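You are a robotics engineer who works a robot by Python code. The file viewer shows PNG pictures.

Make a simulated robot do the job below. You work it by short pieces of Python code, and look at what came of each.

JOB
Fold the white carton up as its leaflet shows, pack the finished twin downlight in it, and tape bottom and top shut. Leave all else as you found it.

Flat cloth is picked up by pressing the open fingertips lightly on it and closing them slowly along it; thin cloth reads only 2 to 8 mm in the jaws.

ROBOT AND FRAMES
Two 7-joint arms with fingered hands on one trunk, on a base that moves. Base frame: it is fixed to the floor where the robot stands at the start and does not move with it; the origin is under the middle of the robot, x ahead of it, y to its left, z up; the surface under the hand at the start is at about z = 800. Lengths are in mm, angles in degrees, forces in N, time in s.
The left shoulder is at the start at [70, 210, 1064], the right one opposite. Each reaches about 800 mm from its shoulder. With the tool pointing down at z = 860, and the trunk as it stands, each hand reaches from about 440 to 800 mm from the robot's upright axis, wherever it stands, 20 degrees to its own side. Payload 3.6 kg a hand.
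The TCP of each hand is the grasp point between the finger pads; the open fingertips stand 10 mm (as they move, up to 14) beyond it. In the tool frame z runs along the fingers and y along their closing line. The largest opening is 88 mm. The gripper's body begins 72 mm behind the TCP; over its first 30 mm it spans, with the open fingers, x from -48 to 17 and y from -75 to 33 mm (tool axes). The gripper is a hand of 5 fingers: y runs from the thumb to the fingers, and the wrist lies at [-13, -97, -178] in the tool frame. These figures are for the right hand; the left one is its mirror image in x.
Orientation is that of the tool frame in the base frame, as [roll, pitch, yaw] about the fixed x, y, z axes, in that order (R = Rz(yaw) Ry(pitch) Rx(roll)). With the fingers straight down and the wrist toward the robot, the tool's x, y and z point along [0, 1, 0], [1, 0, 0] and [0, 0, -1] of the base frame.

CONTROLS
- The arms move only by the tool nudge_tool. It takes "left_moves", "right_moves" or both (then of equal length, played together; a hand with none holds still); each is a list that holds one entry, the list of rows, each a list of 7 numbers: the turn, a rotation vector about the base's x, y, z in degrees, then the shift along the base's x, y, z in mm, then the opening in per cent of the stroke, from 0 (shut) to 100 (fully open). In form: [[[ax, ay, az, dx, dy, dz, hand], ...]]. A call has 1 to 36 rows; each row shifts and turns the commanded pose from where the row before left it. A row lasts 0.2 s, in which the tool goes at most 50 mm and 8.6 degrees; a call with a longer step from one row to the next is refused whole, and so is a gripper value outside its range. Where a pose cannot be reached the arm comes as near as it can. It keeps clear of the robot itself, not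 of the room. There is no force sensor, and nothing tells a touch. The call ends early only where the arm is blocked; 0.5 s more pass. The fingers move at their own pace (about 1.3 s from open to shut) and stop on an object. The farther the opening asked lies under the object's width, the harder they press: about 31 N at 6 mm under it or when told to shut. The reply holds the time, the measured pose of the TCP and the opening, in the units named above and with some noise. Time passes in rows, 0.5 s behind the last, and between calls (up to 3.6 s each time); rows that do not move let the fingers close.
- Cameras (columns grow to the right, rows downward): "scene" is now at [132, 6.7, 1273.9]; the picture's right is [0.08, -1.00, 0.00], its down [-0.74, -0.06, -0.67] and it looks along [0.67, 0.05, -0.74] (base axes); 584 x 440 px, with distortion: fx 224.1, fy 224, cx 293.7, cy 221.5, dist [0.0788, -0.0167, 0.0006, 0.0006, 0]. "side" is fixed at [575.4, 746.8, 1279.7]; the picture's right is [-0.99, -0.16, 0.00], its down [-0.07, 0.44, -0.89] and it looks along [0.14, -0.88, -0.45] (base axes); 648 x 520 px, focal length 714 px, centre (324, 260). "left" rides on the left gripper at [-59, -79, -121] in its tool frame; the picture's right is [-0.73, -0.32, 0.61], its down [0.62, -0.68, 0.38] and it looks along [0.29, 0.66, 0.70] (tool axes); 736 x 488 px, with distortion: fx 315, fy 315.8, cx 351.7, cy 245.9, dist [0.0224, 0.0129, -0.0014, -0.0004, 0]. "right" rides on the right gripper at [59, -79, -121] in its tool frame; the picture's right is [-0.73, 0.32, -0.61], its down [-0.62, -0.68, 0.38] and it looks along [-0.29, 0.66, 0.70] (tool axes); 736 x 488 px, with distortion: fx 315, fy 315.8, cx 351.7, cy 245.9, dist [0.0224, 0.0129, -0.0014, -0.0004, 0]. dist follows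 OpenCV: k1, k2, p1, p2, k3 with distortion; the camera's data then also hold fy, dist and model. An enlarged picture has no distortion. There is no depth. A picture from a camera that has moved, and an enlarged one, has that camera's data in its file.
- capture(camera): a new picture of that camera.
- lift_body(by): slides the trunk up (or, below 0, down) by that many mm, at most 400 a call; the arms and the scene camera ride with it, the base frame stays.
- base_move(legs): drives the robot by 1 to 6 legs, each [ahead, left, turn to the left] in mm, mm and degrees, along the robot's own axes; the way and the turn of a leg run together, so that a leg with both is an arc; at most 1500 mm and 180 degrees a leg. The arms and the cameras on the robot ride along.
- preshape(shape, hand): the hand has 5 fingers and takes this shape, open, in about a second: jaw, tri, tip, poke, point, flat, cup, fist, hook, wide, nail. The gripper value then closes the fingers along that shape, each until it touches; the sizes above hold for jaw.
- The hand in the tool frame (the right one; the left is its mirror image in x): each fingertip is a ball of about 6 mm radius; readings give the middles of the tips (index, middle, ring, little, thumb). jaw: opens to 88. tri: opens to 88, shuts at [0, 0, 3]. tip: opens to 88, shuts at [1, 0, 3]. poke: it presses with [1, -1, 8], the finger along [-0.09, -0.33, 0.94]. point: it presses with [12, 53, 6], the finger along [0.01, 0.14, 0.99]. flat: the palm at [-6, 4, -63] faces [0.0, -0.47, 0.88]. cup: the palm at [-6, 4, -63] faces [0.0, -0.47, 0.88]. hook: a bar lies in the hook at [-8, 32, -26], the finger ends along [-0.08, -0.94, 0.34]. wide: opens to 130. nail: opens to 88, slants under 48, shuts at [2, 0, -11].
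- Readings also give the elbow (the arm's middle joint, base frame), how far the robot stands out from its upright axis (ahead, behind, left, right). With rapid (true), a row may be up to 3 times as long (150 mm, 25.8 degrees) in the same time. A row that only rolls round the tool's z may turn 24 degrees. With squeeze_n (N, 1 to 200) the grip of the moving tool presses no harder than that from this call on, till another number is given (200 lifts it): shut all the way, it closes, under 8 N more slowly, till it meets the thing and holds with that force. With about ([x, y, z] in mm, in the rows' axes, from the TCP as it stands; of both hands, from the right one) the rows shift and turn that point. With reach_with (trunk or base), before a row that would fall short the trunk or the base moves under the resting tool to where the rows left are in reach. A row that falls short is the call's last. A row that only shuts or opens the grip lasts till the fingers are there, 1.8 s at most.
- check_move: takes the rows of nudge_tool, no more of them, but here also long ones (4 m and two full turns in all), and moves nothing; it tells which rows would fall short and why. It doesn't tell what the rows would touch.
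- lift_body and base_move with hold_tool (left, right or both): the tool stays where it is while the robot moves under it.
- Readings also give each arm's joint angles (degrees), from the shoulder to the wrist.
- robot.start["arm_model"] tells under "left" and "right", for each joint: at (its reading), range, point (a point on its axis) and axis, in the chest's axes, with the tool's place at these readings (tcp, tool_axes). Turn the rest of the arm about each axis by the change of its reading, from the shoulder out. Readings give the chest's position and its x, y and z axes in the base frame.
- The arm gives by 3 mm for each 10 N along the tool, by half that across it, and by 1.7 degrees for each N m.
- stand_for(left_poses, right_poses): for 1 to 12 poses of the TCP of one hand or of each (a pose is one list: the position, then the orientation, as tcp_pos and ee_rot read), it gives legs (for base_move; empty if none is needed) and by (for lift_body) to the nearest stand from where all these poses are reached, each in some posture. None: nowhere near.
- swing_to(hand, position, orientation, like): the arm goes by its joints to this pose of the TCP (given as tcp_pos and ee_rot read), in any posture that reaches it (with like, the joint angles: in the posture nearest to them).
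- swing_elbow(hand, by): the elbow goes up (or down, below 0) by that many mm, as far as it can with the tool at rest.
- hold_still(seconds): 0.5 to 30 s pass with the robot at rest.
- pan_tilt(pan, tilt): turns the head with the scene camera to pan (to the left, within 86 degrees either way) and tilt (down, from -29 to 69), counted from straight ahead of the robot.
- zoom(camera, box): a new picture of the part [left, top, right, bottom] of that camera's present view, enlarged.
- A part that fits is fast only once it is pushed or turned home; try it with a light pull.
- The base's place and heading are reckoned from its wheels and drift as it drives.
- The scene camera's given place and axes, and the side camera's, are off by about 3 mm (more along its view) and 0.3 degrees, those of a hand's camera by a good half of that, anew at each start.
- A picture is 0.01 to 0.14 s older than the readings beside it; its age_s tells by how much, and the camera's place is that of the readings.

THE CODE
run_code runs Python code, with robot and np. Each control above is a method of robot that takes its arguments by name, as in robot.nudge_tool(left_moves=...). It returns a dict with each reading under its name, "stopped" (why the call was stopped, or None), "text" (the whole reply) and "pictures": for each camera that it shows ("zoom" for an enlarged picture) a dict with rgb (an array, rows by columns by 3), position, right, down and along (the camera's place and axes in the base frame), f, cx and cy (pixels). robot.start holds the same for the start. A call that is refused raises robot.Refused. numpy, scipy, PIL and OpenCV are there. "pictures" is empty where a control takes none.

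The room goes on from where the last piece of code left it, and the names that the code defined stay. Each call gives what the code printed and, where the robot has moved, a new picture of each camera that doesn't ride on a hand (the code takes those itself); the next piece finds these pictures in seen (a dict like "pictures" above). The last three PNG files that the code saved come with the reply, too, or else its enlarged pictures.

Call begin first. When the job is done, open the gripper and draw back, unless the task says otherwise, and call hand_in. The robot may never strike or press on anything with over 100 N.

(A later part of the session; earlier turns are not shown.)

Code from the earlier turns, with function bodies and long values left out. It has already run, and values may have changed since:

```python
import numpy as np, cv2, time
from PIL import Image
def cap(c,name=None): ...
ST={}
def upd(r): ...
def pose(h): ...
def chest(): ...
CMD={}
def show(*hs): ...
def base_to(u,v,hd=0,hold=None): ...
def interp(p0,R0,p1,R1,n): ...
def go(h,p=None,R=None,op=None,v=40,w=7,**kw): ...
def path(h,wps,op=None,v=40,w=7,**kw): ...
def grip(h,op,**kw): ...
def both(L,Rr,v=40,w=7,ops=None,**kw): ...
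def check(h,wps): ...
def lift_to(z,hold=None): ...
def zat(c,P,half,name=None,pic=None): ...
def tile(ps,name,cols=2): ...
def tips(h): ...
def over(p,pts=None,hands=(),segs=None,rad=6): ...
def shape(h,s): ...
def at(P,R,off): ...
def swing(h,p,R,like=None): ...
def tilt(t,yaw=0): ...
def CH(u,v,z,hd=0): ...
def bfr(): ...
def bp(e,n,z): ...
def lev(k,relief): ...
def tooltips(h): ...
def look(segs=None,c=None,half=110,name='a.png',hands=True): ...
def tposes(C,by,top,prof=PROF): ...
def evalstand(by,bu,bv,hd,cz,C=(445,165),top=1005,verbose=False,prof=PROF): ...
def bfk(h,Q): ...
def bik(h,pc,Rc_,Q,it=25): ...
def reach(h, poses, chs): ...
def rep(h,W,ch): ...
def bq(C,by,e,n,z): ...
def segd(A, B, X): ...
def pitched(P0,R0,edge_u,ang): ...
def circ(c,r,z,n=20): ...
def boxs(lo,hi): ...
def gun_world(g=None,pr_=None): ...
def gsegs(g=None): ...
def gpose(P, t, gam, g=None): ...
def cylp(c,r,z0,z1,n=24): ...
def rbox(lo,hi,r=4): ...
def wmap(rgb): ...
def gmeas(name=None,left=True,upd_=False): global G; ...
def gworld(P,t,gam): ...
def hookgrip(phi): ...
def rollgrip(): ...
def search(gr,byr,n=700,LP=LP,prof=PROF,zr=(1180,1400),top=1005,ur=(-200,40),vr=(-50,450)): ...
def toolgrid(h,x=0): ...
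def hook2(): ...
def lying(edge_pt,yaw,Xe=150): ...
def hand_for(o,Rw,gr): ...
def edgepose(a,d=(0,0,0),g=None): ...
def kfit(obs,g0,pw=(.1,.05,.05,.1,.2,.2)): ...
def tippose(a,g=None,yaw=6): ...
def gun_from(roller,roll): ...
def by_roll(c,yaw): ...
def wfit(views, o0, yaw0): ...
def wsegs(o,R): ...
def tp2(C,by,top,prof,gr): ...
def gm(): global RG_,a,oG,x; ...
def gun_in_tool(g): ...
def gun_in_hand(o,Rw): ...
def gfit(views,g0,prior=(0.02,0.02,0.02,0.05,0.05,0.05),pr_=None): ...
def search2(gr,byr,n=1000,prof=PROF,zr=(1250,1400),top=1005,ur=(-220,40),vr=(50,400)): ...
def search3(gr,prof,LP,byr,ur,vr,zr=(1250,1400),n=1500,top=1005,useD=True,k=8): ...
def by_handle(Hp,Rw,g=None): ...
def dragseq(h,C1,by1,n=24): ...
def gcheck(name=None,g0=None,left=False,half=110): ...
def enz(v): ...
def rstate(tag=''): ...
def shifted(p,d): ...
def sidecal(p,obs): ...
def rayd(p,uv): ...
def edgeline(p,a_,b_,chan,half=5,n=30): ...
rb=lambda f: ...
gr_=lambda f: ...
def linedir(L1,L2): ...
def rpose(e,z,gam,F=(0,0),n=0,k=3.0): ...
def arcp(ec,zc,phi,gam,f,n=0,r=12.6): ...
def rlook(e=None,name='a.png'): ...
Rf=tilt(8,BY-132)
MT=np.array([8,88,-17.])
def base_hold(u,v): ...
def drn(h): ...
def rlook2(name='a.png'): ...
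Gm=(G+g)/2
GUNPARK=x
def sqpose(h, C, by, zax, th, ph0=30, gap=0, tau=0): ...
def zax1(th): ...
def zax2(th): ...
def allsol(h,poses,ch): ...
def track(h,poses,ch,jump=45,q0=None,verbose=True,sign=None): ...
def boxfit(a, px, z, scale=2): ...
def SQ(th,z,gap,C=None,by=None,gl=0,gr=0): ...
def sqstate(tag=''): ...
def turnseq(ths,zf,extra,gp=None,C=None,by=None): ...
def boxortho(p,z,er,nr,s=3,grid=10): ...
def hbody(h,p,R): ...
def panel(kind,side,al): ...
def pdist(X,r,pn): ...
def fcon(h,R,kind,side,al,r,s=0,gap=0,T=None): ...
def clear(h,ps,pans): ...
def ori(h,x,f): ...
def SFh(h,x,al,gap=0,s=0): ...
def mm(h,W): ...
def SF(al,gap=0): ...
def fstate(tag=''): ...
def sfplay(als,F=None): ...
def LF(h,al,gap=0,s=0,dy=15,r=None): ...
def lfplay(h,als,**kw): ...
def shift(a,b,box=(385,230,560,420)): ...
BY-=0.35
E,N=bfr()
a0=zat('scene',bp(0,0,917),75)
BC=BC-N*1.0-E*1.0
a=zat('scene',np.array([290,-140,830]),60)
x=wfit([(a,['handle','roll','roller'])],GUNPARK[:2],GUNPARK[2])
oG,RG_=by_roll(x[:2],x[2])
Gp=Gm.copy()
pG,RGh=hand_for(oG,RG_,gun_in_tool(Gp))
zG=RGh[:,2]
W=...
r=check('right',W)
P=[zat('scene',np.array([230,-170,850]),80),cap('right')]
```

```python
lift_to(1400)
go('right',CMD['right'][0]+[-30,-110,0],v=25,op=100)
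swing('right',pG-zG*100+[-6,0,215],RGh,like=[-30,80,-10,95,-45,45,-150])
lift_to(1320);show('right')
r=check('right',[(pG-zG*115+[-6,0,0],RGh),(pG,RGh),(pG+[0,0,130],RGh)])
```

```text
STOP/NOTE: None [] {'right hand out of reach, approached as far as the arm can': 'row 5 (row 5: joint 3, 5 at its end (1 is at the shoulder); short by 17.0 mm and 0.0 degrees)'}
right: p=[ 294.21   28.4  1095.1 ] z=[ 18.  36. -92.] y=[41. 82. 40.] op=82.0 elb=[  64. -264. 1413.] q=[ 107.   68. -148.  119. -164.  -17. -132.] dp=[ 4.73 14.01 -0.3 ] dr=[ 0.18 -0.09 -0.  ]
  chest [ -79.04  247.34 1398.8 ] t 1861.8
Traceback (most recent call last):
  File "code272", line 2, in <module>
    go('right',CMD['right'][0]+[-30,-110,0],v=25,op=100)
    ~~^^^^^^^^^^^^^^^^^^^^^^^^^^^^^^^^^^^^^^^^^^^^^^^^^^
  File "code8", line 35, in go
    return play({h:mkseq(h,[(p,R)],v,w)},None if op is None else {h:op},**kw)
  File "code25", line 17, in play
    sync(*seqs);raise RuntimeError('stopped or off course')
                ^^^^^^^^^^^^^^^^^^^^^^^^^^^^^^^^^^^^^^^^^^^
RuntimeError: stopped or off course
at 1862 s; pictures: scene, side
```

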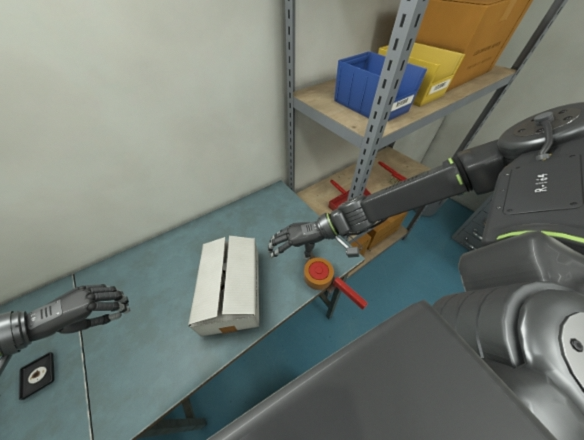

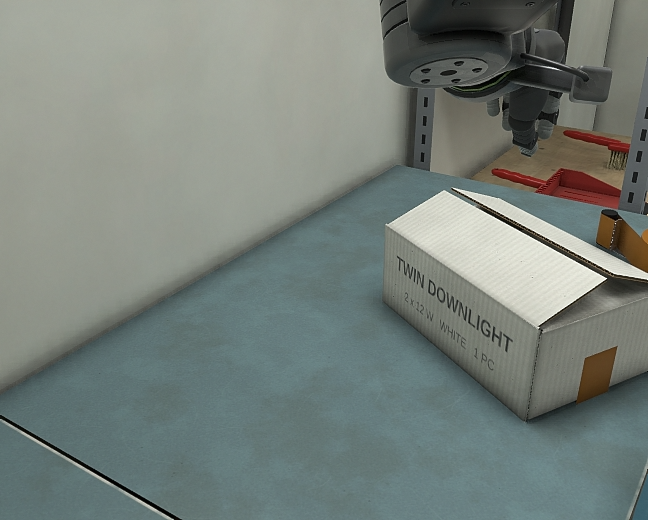

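```python
swing('right',pG-zG*100+[-6,0,215],RGh,like=[-30,80,-10,95,-45,45,-150])
lift_to(1320);show('right')
r=check('right',[(pG-zG*115+[-6,0,0],RGh),(pG,RGh),(pG+[0,0,130],RGh)])
```

```text
right: p=[ 188.54 -194.84 1057.1 ] z=[  5.  96. -29.] y=[ 47. -27. -84.] op=81.9 elb=[-127. -249. 1304.] q=[ -45.   67.   23.   92.  -61.   64. -139.] dp=[0. 0. 0.] dr=[0. 0. 0.]
  chest [ -79.43  247.49 1399.7 ] t 1866.5
right: p=[ 188.87 -195.34  976.8 ] z=[  5.  96. -29.] y=[ 47. -27. -84.] op=81.9 elb=[-129. -247. 1223.] q=[ -44.   67.   23.   92.  -62.   64. -139.] dp=[0. 0. 0.] dr=[0. 0. 0.]
  chest [ -80.39  246.95 1321.8 ] t 1868.0
right every row is in reach
right fingertips at the last pose, as now bent (base frame): [[163.0, -192.0, 903.0], [152.0, -189.0, 895.0], [139.0, -188.0, 890.0], [120.0, -197.0, 890.0], [126.0, -149.0, 985.0]]
at 1868 s; pictures: scene, side
```

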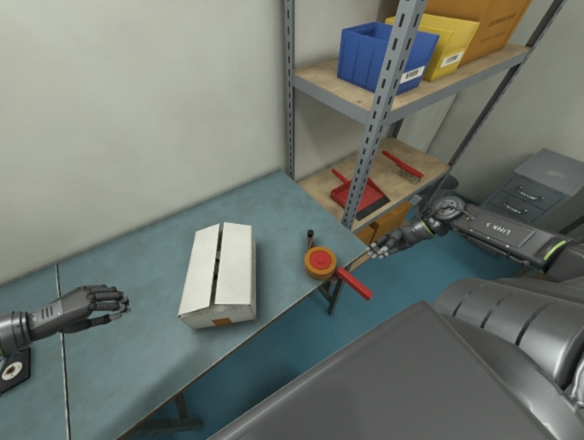

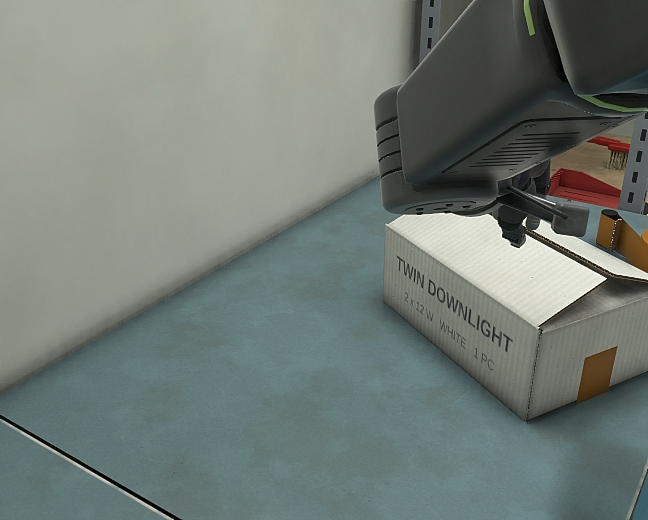

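```python
go('right',pG-zG*118+[-6,0,0],RGh,v=15)
a=zat('scene',np.array([270,-140,830]),65);b=cap('right')
x=wfit([(a,['handle','roll','roller']),(b,['handle','roll'])],x[:2],x[2]);print(x, wfit([(b,['handle','roll'])],x[:2],x[2]))
oG,RG_=by_roll(x[:2],x[2]);tile([over(p,segs=wsegs(oG,RG_)) for p in (a,b)],'a.png',2)
```

```text
right: p=[ 189.9  -209.57  847.6 ] z=[  5.  96. -28.] y=[ 47. -27. -84.] op=81.9 elb=[ -73. -213. 1138.] q=[ -12.   54.   -7.   61.  -68.   68. -157.] dp=[1.65 2.69 1.51] dr=[ 0.21 -0.01  0.09]
  chest [ -79.86  246.97 1321.9 ] t 1870.3
[ 306.06 -101.66  187.97] [305.7  -99.82 187.54]
at 1870 s; pictures: scene, side, a.png
```

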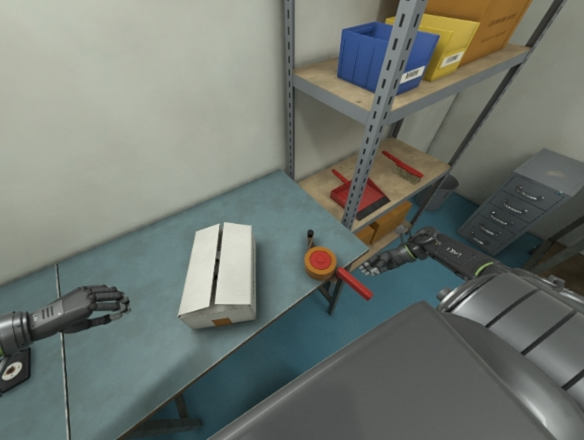

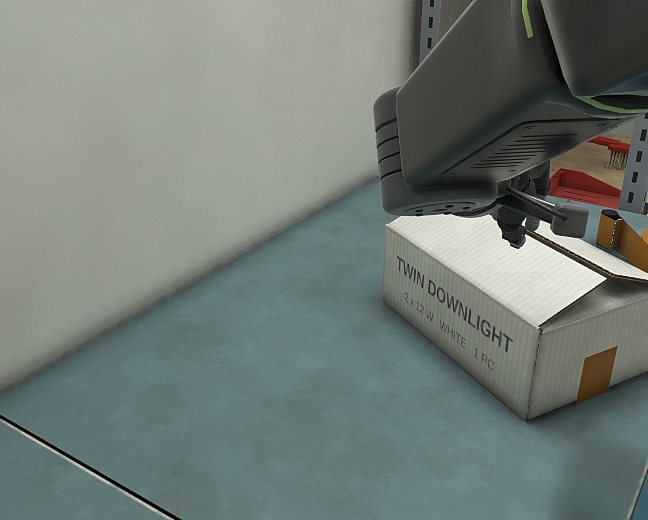

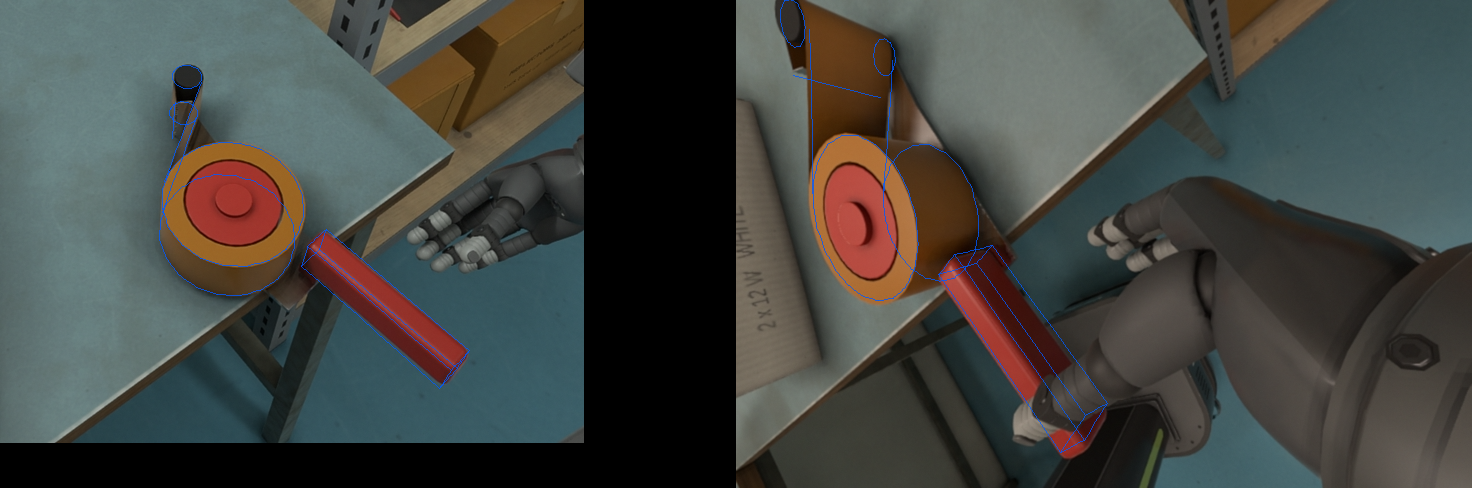

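```python
pG,RGh=hand_for(oG,RG_,gun_in_tool(Gp));zG=RGh[:,2]
go('right',pG-zG*40+[-4,0,0],RGh,v=10,quiet=True)
a1=zat('scene',np.array([270,-140,830]),65);b1=cap('right')
go('right',pG,RGh,v=4)
a=zat('scene',np.array([270,-140,830]),65);b=cap('right')
print(wfit([(a,['roll','roller']),(b,['roll'])],x[:2],x[2]))
tile([over(p,segs=wsegs(oG,RG_)) for p in (a1,b1,a,b)],'a.png',2)
```

```text
right: p=[200.75 -96.38 813.2 ] z=[  5.  96. -28.] y=[ 47. -27. -84.] op=81.9 elb=[ -93. -193. 1117.] q=[ -16.   49.  -13.   78.  -76.   52. -145.] dp=[1.11 2.23 0.5 ] dr=[ 0.21 -0.01  0.03]
  chest [ -80.07  247.2  1321.9 ] t 1875.2
[ 306.98 -100.07  185.93]
at 1875 s; pictures: scene, side, a.png
```

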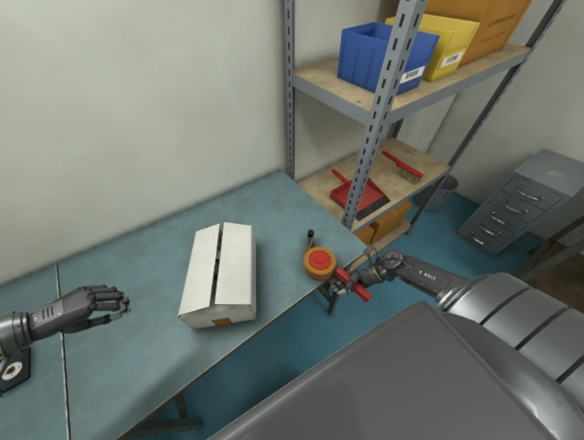

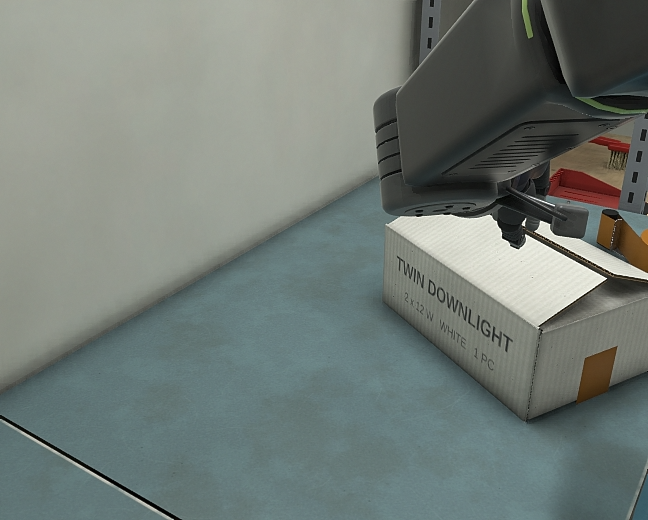

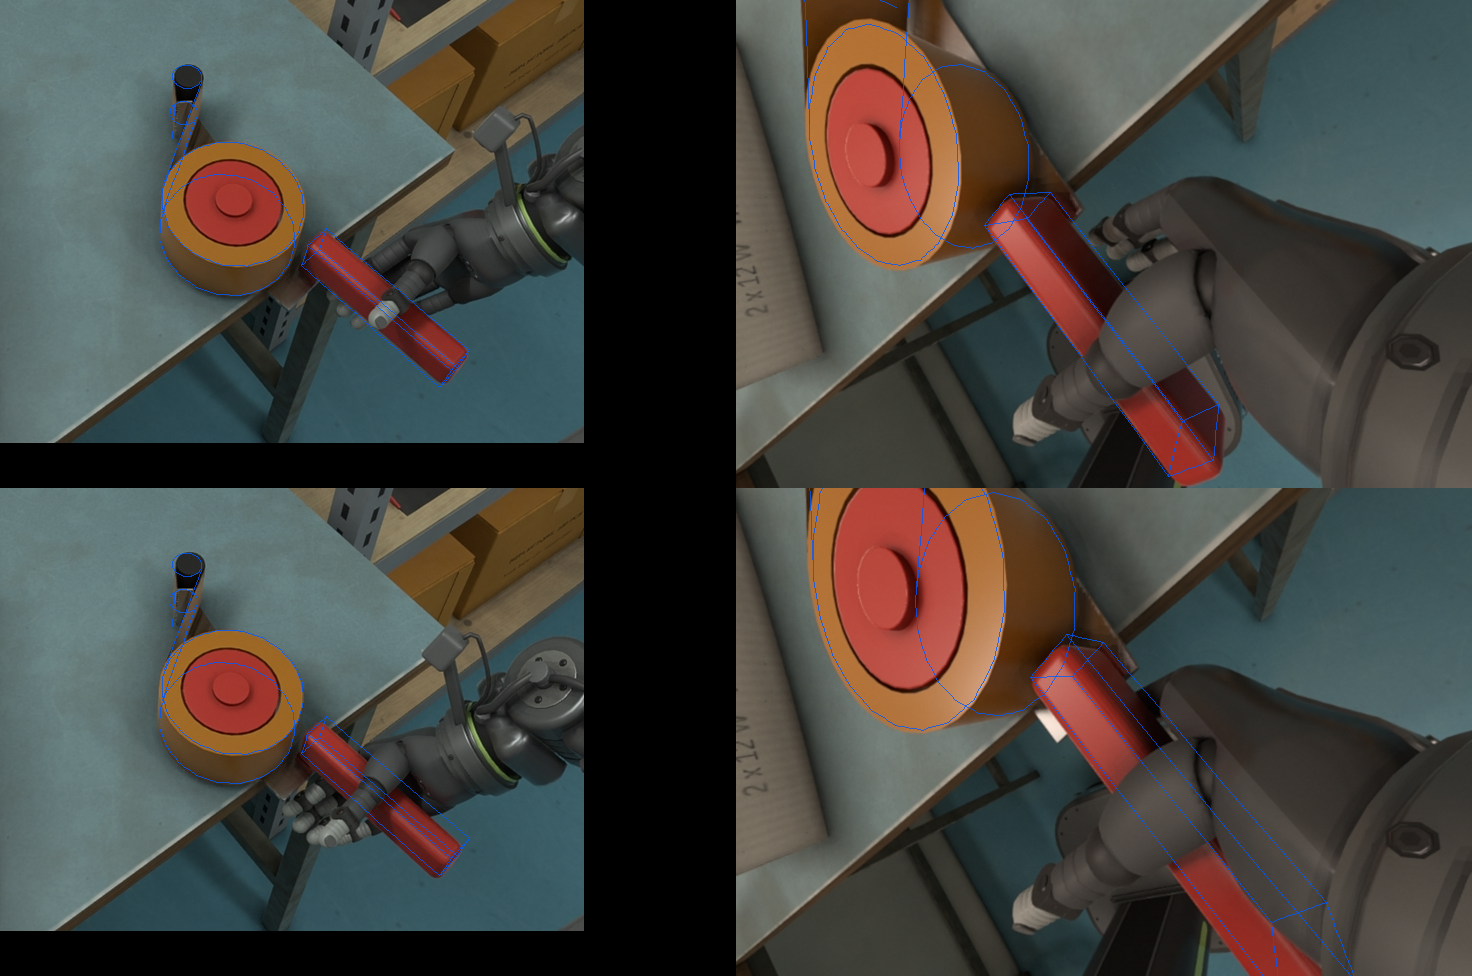

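```python
shape('right','fist');show('right')
go('right',pG+[0,0,8],RGh,v=3)
grip('right',0)
go('right',pG+[0,0,40],RGh,v=8,quiet=True)
go('right',pG+[0,0,110],RGh,v=15)
g=gcheck('a.png',g0=Gm,half=80)
```

```text
right: p=[199.36 -97.44 813.6 ] z=[  5.  96. -28.] y=[ 48. -27. -84.] op=0.2 elb=[ -96. -193. 1116.] q=[ -16.   49.  -13.   79.  -76.   52. -145.] dp=[-0.28  1.17  0.9 ] dr=[-0.12 -0.25  0.14]
  chest [ -80.93  248.13 1320.5 ] t 1876.8
right: p=[198.06 -95.51 818.4 ] z=[  5.  96. -28.] y=[ 46. -27. -84.] op=0.2 elb=[ -96. -195. 1122.] q=[ -17.   50.  -13.   80.  -76.   52. -143.] dp=[-1.58  3.11 -2.3 ] dr=[0.15 0.58 0.03]
  chest [ -79.54  247.   1322.2 ] t 1878.3
right: p=[198.9  -98.85 819.9 ] z=[  5.  96. -28.] y=[ 46. -27. -85.] op=0.2 elb=[ -95. -194. 1125.] q=[ -17.   50.  -13.   80.  -76.   53. -143.] dp=[-0.74 -0.24 -0.8 ] dr=[ 0.23  0.69 -0.02]
  chest [ -79.5   246.91 1322.2 ] t 1884.8
right: p=[200.89 -97.41 921.8 ] z=[  5.  96. -28.] y=[ 47. -27. -84.] op=0.2 elb=[-116. -236. 1199.] q=[ -34.   65.    1.  102.  -71.   48. -130.] dp=[ 1.25  1.2  -0.9 ] dr=[0.01 0.17 0.14]
  chest [ -79.55  246.78 1322.2 ] t 1888.2
g [ 10.56  24.98  -8.36 -10.25  -6.17 -58.66] [[5.0, -4.0, -39.0], [-9.0, -8.0, -43.0], [-21.0, -12.0, -46.0], [-32.0, -13.0, -50.0], [23.0, 9.0, -13.0]]
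at 1888 s; pictures: scene, side, a.png
```

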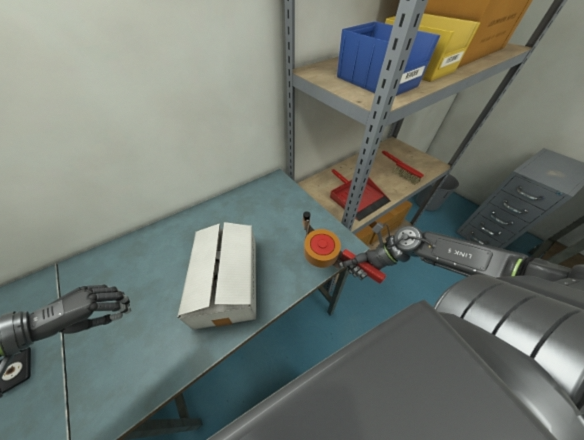

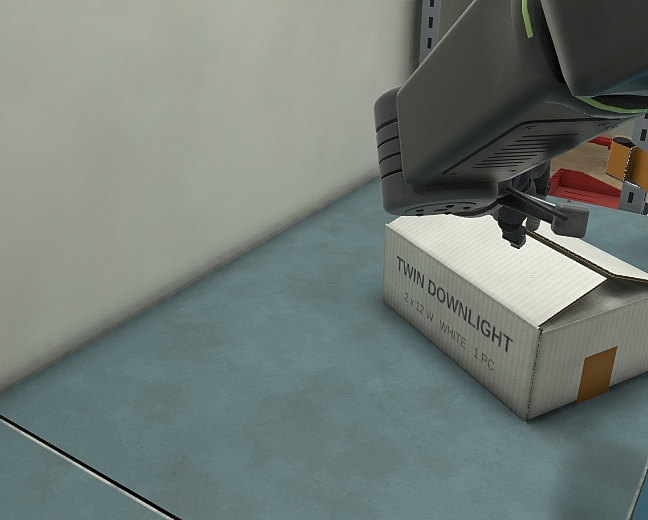

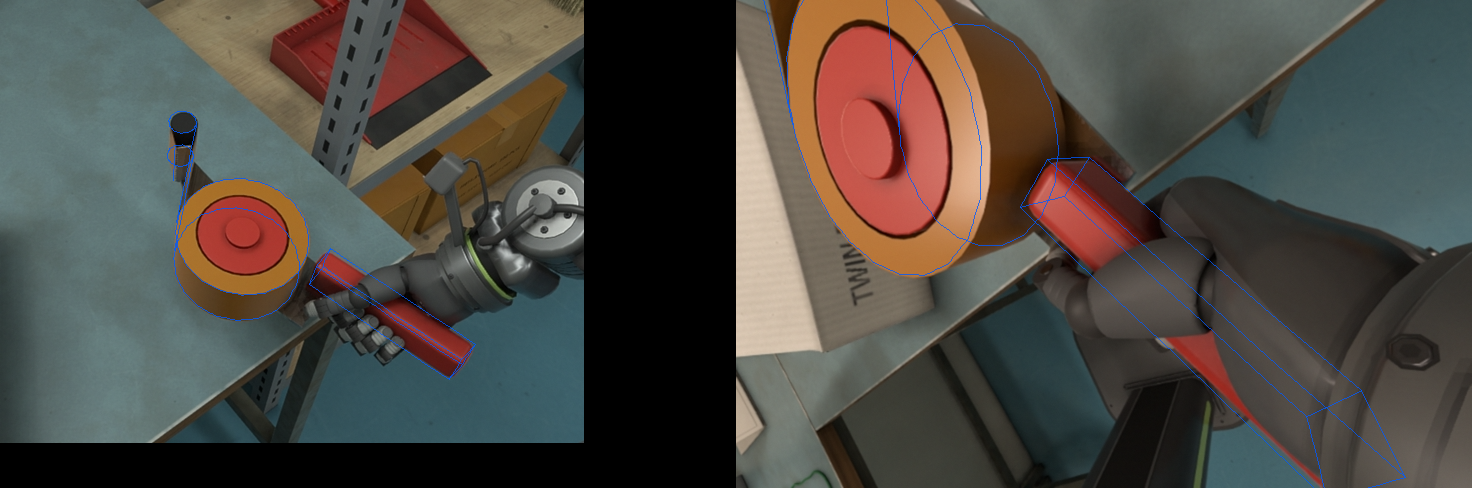

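```python
G=g.copy();TOP=916.5
far=[rpose(185,TOP+70,-28),rpose(175,TOP-55,-28),rpose(145,TOP-55,-28),rpose(150,TOP+10,-22),rpose(120,TOP+9,-10),rpose(38,TOP+9,0)]
near=[rpose(38,TOP+9,0),rpose(-60,TOP+9,25),rpose(-136,TOP+8,48),rpose(-165,TOP,52),rpose(-152,TOP-62,54),rpose(-155,TOP-62,36),rpose(-215,TOP-55,40)]
LS=[(bp(5,14,TOP+9),tilt(3,BY-145))]
for ch in (CH(14,212,1285,-5),CH(14,212,1330,-5)):
    track('right',far,ch,sign=-1);track('left',LS,ch,sign=1)
for ch in (CH(-202,300,1285,-5),):
    track('right',near,ch,sign=-1)
print(MT,Rf)
```

```text
right margin 13
   [ 764.   39. 1128.] 15 [  79.   15.  -60.   39.   87.  -54. -100.] wr [ 645.  -36. 1274.] el [ 358.  -84. 1244.]
   [ 755.   44. 1003.] 13 [  72.   13.  -75.   33.  105.  -40. -112.] wr [ 636.  -31. 1149.] el [ 351.  -73. 1201.]
   [ 729.   58. 1003.] 21 [ 70.  21. -75.  52.  92. -37. -96.] wr [ 609.  -17. 1149.] el [ 335. -111. 1189.]
   [ 719.   63. 1085.] 25 [ 67.  25. -60.  68.  70. -47. -82.] wr [ 587.   -5. 1222.] el [ 325. -132. 1186.]
   [ 661.   94. 1111.] 31 [ 61.  31. -60.  95.  44. -50. -61.] wr [ 504.   38. 1228.] el [ 299. -161. 1164.]
   [ 558.  147. 1128.] 14 [ 51.  30. -60. 121.  18. -67. -48.] wr [ 385.  100. 1224.] el [ 278. -153. 1122.]
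left margin 39
   [457. 197. 926.] 39 [ 63.  39. -90. 103.  76. -40. -17.] wr [ 456.  304. 1098.] el [ 342.  564. 1168.]
right margin -9
   [ 764.   39. 1128.] 16 [  80.   16.  -75.   37.  103.  -46. -105.] wr [ 645.  -36. 1274.] el [ 356.  -85. 1284.]
   [ 755.   44. 1003.] -9 [  70.    3.  -60.   11.  104.  -42. -132.] wr [ 635.  -31. 1149.] el [ 356.  -18. 1237.]
   [ 729.   58. 1003.] 12 [  56.   12.  -45.   44.   72.  -45. -106.] wr [ 609.  -17. 1149.] el [ 323.  -71. 1180.]
   [ 719.   63. 1085.] 19 [ 56.  19. -45.  65.  60. -50. -90.] wr [ 587.   -5. 1222.] el [ 314. -104. 1183.]
   [ 661.   94. 1111.] 14 [ 38.  14. -30.  93.  33. -60. -87.] wr [ 504.   38. 1228.] el [ 264.  -80. 1110.]
   [ 558.  147. 1128.] 5 [ 19.   5. -30. 119.   9. -68. -88.] wr [ 385.  100. 1224.] el [ 187.  -27. 1049.]
left margin 36
   [457. 197. 926.] 36 [ 57.  36. -90.  97.  75. -36. -22.] wr [ 456.  304. 1098.] el [ 335.  554. 1189.]
right margin -99
   [ 558.  147. 1128.] 12 [ 104.   15. -135.   62.    6.   -2.   24.] wr [ 385.  100. 1224.] el [ 137.   -3. 1341.]
   [ 389.  236. 1143.] 20 [  97.   25. -120.  113.   -8.  -61.    0.] wr [ 191.  202. 1174.] el [ 124.  -49. 1309.]
   [ 247.  310. 1119.] -26 [  92.   -0. -135.  121.  -20. -107.   -4.] wr [  50.  276. 1085.] el [ 155.   80. 1276.]
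   [ 210.  330. 1103.] 10 [ 33.  18. -90. 120. -63. -71. -52.] wr [  15.  294. 1059.] el [   6.    3. 1034.]
   [ 215.  327. 1037.] -25 [  69.    1. -135.  107.  -42. -106.  -16.] wr [ 22. 290. 988.] el [ 127.   77. 1158.]
   [ 268.  299. 1065.] 11 [ 43.  23. -90. 117. -44. -70. -38.] wr [  68.  266. 1065.] el [  38.  -25. 1070.]
   [ 202.  334. 1067.] -31 [  83.   -6. -135.  120.  -19. -112.   -2.] wr [   2.  301. 1056.] el [ 148.  112. 1226.]
[  8.  88. -17.] [[ 0.94  0.33  0.05]
 [ 0.34 -0.93 -0.13]
 [ 0.    0.14 -0.99]]
at 1888 s; pictures: none, as the robot has not moved
```

```python
near=[rpose(38,TOP+9,0),rpose(-10,TOP+9,12),rpose(-60,TOP+9,25),rpose(-100,TOP+9,37),rpose(-136,TOP+8,48),rpose(-165,TOP,52),rpose(-152,TOP-62,54),rpose(-155,TOP-62,36),rpose(-215,TOP-55,40)]
Lf=[(at(bp(-45,62,TOP+7),tilt(8,BY-132),MT),tilt(8,BY-132))]
for st in ((-202,300,1285,-5),(-230,300,1285,-5),(-230,300,1310,-5),(-202,300,1310,-5),(-260,300,1285,-5)):
    sc,qs,ps=track('right',near,CH(*st),jump=60,verbose=False);sl,ql,_=track('left',Lf,CH(*st),verbose=False);print(st,round(sc),round(sl),ql.round(),'min wrist-axis',np.hypot(ps[:,5,0]-st[0],ps[:,5,1]-st[1]).min().round())
track('right',near,CH(-225,300,1300,-5),jump=60);
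```

```text
(-202, 300, 1285, -5) 15 31 [[ 65.  31. -90.  64. 113. -34. -54.]] min wrist-axis 204.0
(-230, 300, 1285, -5) 15 25 [[ 66.  25. -90.  52. 121. -38. -63.]] min wrist-axis 232.0
(-230, 300, 1310, -5) 15 22 [[ 64.  22. -90.  46. 125. -38. -69.]] min wrist-axis 232.0
(-202, 300, 1310, -5) 15 28 [[ 62.  28. -90.  59. 117. -33. -59.]] min wrist-axis 204.0
(-260, 300, 1285, -5) -2 12 [[  75.   14. -120.   32.  -14.   40.   95.]] min wrist-axis 262.0
right margin 15
   [ 558.  147. 1128.] 18 [ 82.  18. -90.  50.  80. -19. -89.] wr [ 385.  100. 1224.] el [ 115.   -7. 1259.]
   [ 476.  190. 1140.] 24 [ 58.  24. -60.  85.  21. -38. -65.] wr [ 289.  151. 1206.] el [  70.  -38. 1161.]
   [ 389.  236. 1143.] 24 [ 45.  24. -60. 106.  -8. -49. -58.] wr [ 191.  202. 1174.] el [  32.  -35. 1107.]
   [ 313.  275. 1135.] 22 [ 44.  24. -75. 115. -32. -59. -48.] wr [ 113.  242. 1132.] el [  23.  -34. 1097.]
   [ 247.  310. 1119.] 19 [ 29.  19. -75. 116. -56. -58. -54.] wr [  50.  276. 1085.] el [ -32.   -2. 1042.]
   [ 210.  330. 1103.] 16 [ 20.  16. -75. 115. -68. -55. -55.] wr [  15.  294. 1059.] el [ -71.   17. 1018.]
   [ 215.  327. 1037.] 17 [ 30.  17. -90. 101. -74. -64. -36.] wr [ 22. 290. 988.] el [ -32.    7. 1039.]
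   [ 268.  299. 1065.] 20 [ 30.  20. -75. 112. -48. -56. -45.] wr [  68.  266. 1065.] el [ -30.   -9. 1046.]
   [ 202.  334. 1067.] 15 [ 17.  15. -75. 115. -61. -57. -53.] wr [   2.  301. 1056.] el [ -84.   24. 1012.]
at 1888 s; pictures: none, as the robot has not moved
```

```python
p0,R0=CMD['right'];tg=rpose(20,TOP+85,-8,n=-30)
W=interp(p0,R0,*tg,5);W=[(p+[0,0,dz],R) for (p,R),dz in zip(W,(25,45,45,25,0))]
for p,R in W:
    o,Rw=gun_world(None,(p,R));print(p.round(),o.round(),enz(o-BC).round(),enz(o+Rw@[105.6,57.6,0]-BC).round())
track('right',W,chest(),jump=70)
r=check('right',W)
if 'every row' in r['text']: path('right',W,v=22,w=5)
```

```text
[ 270.  -56. 1001.] [ 462. -152.  962.] [ 171. -292.  962.] [  56. -281.  995.]
[ 341.  -13. 1075.] [ 468. -144.  957.] [ 173. -283.  957.] [  89. -242. 1032.]
[ 411.   30. 1129.] [451. -86. 949.] [ 131. -239.  949.] [  99. -190. 1054.]
[ 482.   73. 1162.] [437.  18. 956.] [  70. -154.  956.] [  95. -119. 1069.]
[ 552.  116. 1191.] [ 450.  151. 1001.] [  20.  -30. 1001.] [  92.  -30. 1098.]
right margin 22
   [ 270.  -56. 1001.] 33 [-19.  78. -15. 111. -55.  36. -97.] wr [ 179. -207. 1102.] el [ -68. -267. 1246.]
   [ 341.  -13. 1075.] 25 [ -9.  52.   0. 119. -87.  55. -36.] wr [ 220. -152. 1159.] el [ -66. -211. 1132.]
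   [ 411.   30. 1129.] 22 [  32.   66.  -45.  122. -101.   30.   26.] wr [ 264.  -84. 1209.] el [  24. -251. 1211.]
   [ 482.   73. 1162.] 24 [  33.   36.  -30.  116. -128.   57.   68.] wr [ 320.  -10. 1253.] el [ 104. -157. 1121.]
   [ 552.  116. 1191.] 27 [  65.   32.  -60.  100. -134.   54.  119.] wr [ 392.   62. 1304.] el [ 199. -141. 1221.]
right every row is in reach
right fingertips at the last pose, as now bent (base frame): [[519.0, -103.0, 1204.0], [521.0, -103.0, 1218.0], [524.0, -104.0, 1232.0], [527.0, -102.0, 1243.0], [535.0, -105.0, 1174.0]]
right: p=[ 551.72  119.46 1192.2 ] z=[ 89. -20. -41.] y=[  8.  95. -29.] op=0.2 elb=[ 190.  -81. 1145.] q=[  49.   19.  -35.  101. -143.   68.  103.] dp=[-0.53  3.    1.  ] dr=[-0.14 -0.26  0.07]
  chest [ -77.32  247.67 1321.3 ] t 1896.0
at 1896 s; pictures: scene, side
```

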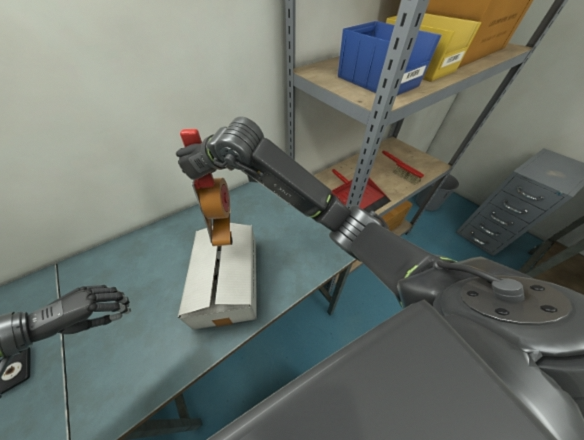

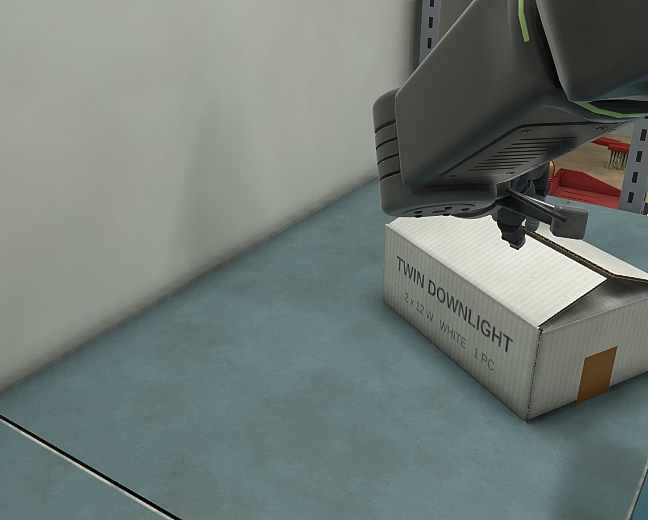

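```python
lift_to(1400)
go('right',CMD['right'][0]+[0,0,-35],v=15,quiet=True)
r=upd(robot.swing_elbow(hand='right',by=200));show('right')
q=np.array(ST['right_joint angles']);like=q.copy();like[4]+=180;like[5]*=-1;like[6]-=180;print(like, gun_world()[0])
```

```text
right: p=[ 553.23  120.47 1236.1 ] z=[ 88. -20. -42.] y=[  8.  95. -29.] op=0.2 elb=[ 208. -157. 1404.] q=[  90.   36. -101.  100. -140.   33.  150.] dp=[ 2.74 -0.74  2.2 ] dr=[-0.22  0.34 -0.09]
  chest [ -76.43  247.63 1406.4 ] t 1900.5
[  90.5   36.3 -100.7   99.7   40.   -33.3  -29.9] [ 450.53  153.78 1046.53]
at 1900 s; pictures: scene, side
```

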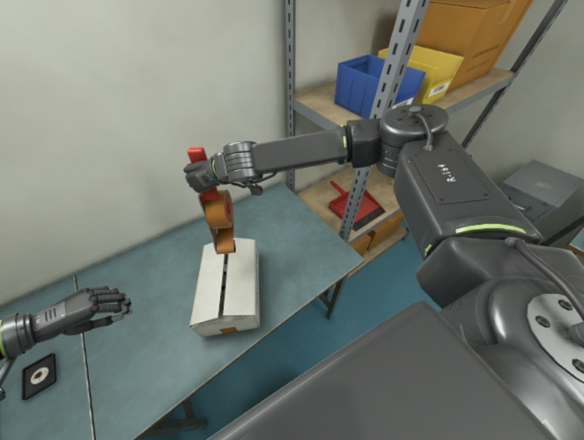

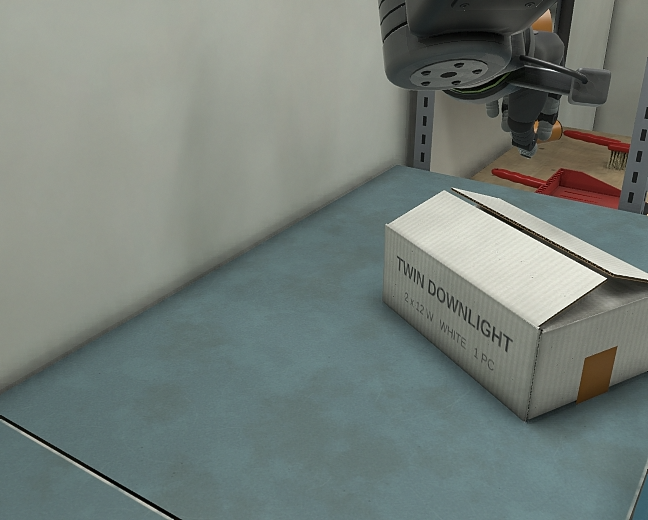

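```python
swing('right',CMD['right'][0]+[0,0,10],CMD['right'][1],like=like)
robot.pan_tilt(pan=-12,tilt=42)
o,Rw=gun_world();c=o+Rw@[130,20,0];P=[zat('scene',c,110),cap('right')];tile([over(p,segs=gsegs()) for p in P],'a.png',2)
print(tooltips('right').round().tolist())
```

```text
right: p=[ 549.55  122.32 1248.2 ] z=[ 88. -21. -42.] y=[  8.  95. -29.] op=0.2 elb=[ 204. -160. 1404.] q=[ 91.  37. -99. 101.  42. -35. -32.] dp=[0. 0. 0.] dr=[0. 0. 0.]
  chest [ -77.25  248.25 1404.7 ] t 1905.5
[[4.0, -7.0, -41.0], [-8.0, -8.0, -44.0], [-20.0, -12.0, -48.0], [-31.0, -13.0, -51.0], [22.0, 9.0, -14.0]]
at 1907 s; pictures: scene, side, a.png
```

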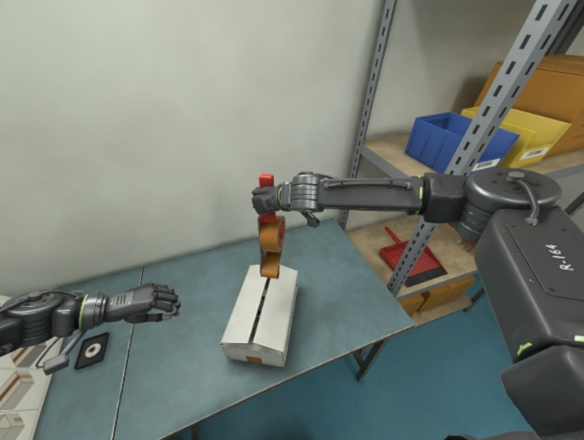

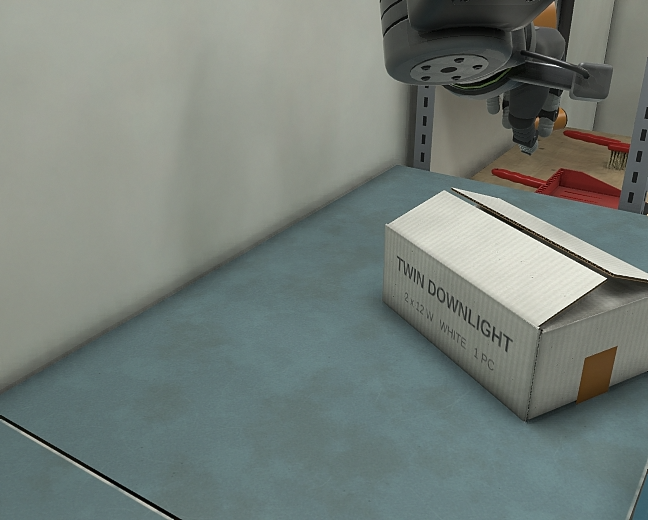

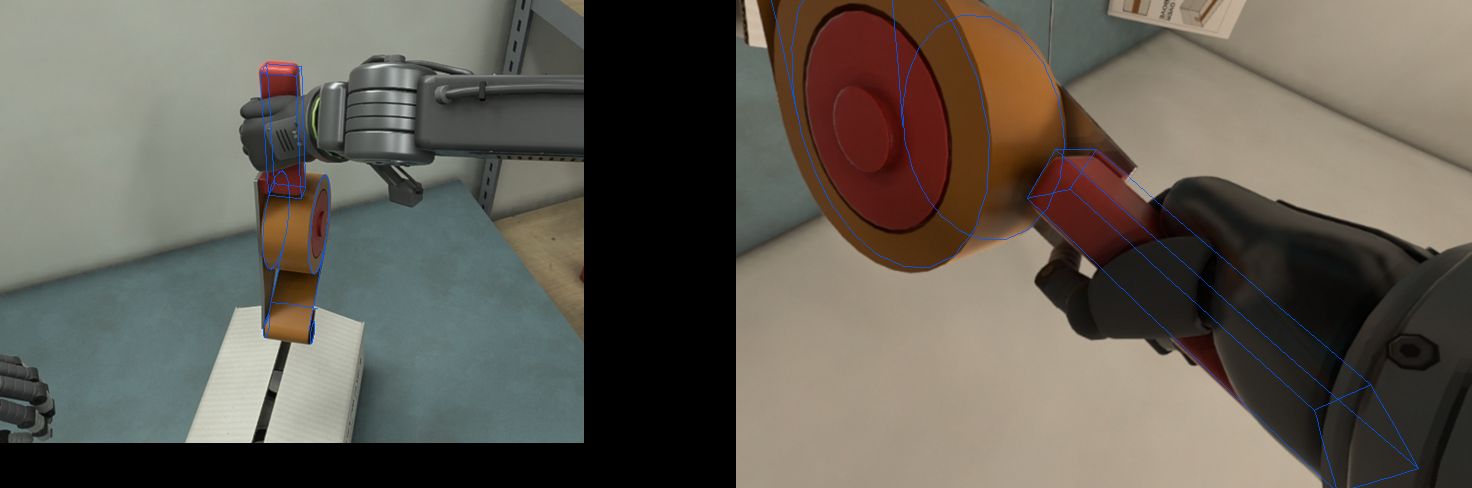

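```python
base_to(16,210,-5);rstate()
r=check('right',[rpose(190,TOP+175,-18)])
if 'every row' in r['text']:
    go('right',*rpose(190,TOP+175,-18),v=20,w=4);lift_to(1282);rstate();show('left')
robot.pan_tilt(pan=-5,tilt=48)
a=zat('scene',bp(30,0,920),95);Image.fromarray(boxortho(a,915,(-170,220),(-130,130),2.6,20)).save('a.png')
```

```text
base [ 21.47 206.66   0.  ] -4.600000000000001 None
 roller [ 121.6    2.2 1057.7] cmd [ 121.6    2.2 1057.7] lean -7.8 dp [0. 0. 0.] dr [0. 0. 0.] q [91, 37, -99, 101, 42, -35, -32]
right every row is in reach
right fingertips at the last pose, as now bent (base frame): [[666.0, -245.0, 1282.0], [670.0, -248.0, 1294.0], [673.0, -250.0, 1306.0], [677.0, -250.0, 1317.0], [680.0, -243.0, 1249.0]]
right: p=[ 744.25   49.65 1262.4 ] z=[ 81. -16. -56.] y=[  4.  97. -22.] op=0.2 elb=[ 344. -156. 1421.] q=[  94.   29. -100.   69.   95.  -29.  -77.] dp=[-0.25  0.05  2.56] dr=[-0.23 -0.31  0.1 ]
  chest [  25.67  206.58 1405.3 ] t 1911.2
 roller [189.6  -0.  969.9] cmd [189.6  -0.  969.9] lean -17.9 dp [0. 0. 0.] dr [0. 0. 0.] q [95, 29, -101, 69, 96, -29, -78]
left: p=[466.96 370.26 997.6 ] z=[  5. -47. -88.] y=[  9. -88.  47.] op=7.7 elb=[ 256.  681. 1267.] q=[  89.   71. -122.  105.  -11.   38.   71.] dp=[0. 0. 0.] dr=[0. 0. 0.]
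  chest [  25.08  208.39 1281.9 ] t 1913.2
at 1914 s; pictures: scene, side, a.png
```

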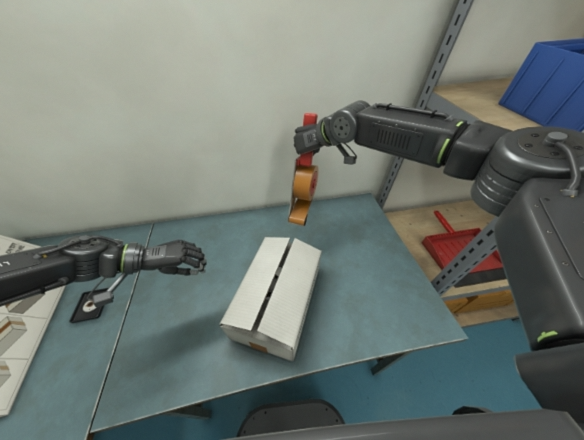

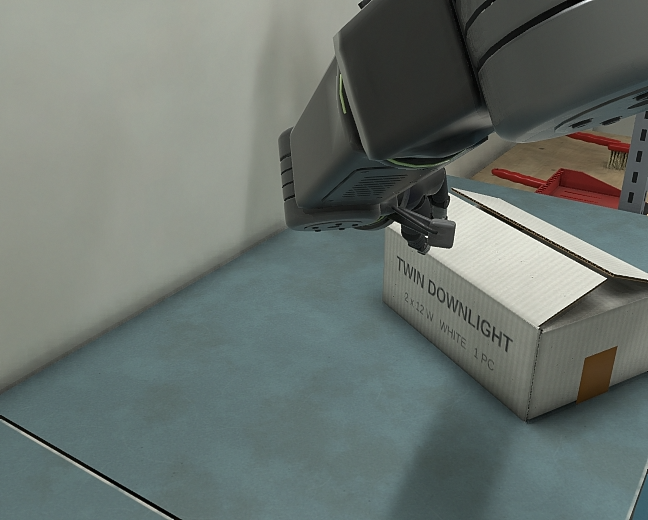

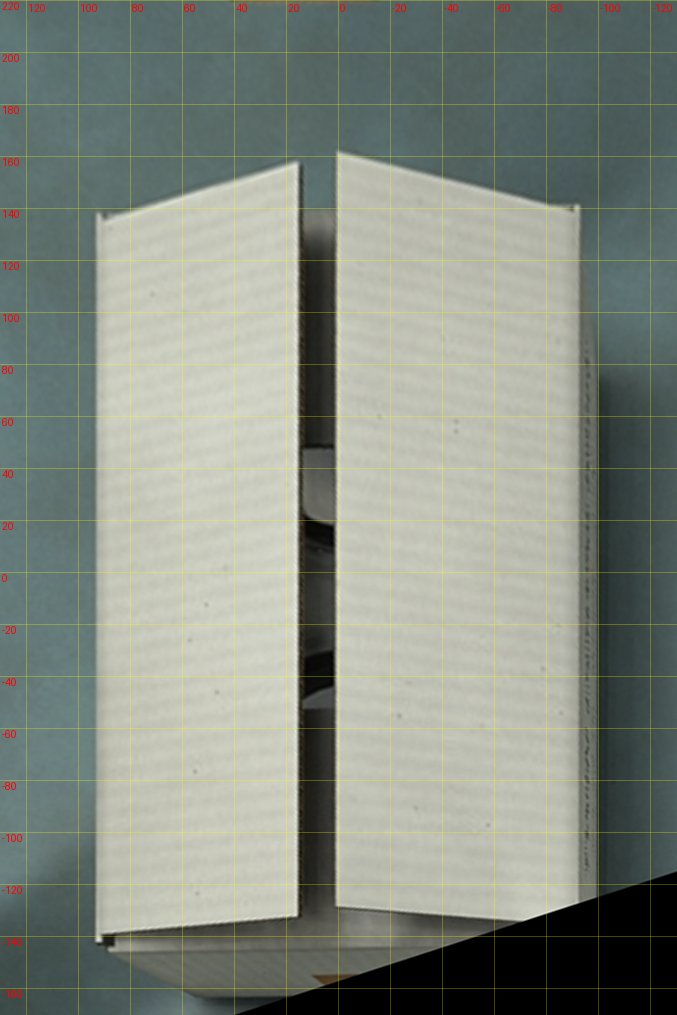

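```python
RS=tilt(3,BY-145)
W=[(bp(5,90,1010),RS),(bp(5,14,985),RS)]
r=check('left',W+[(bp(5,14,920),RS)])
path('left',W,v=20,w=5,op=100,quiet=True)
go('left',bp(5,14,955),RS,v=10,quiet=True);go('left',bp(5,14,928),RS,v=4,quiet=True)
for z in np.arange(925,910,-1.5):
    go('left',bp(5,14,z),RS,v=3,quiet=True);dp=pose('left')[0]-CMD['left'][0];print(z,dp.round(1),tips('left')[[0,1,2,4],2].round())
    if dp[2]>6: break
print(np.array([enz(t-BC) for t in tips('left')]).round())
P=[zat('scene',bp(30,0,930),110),cap('side'),cap('left'),cap('right')];tile(P,'a.png',2)
```

```text
left every row is in reach
left fingertips at the last pose, as now bent (base frame): [[490.0, -17.0, 915.0], [503.0, -21.0, 915.0], [517.0, -25.0, 919.0], [529.0, -30.0, 930.0], [500.0, 1.0, 916.0]]
925.0 [ 0.6 -0.7  2.2] [926. 927. 931. 923.]
923.5 [ 0.4 -1.1  0.9] [923. 924. 928. 922.]
922.0 [ 0.4 -0.4  2.4] [923. 925. 928. 921.]
920.5 [ 1.  -0.6  4.6] [924. 925. 928. 922.]
919.0 [ 0.  -1.9  2.9] [920. 920. 925. 919.]
917.5 [ 0.3 -0.7  6.3] [922. 922. 927. 922.]
[[ 30. -28. 922.]
 [ 41. -21. 922.]
 [ 54. -15. 927.]
 [ 62.  -5. 941.]
 [-23.  55. 922.]]
at 1930 s; pictures: scene, side, a.png
```

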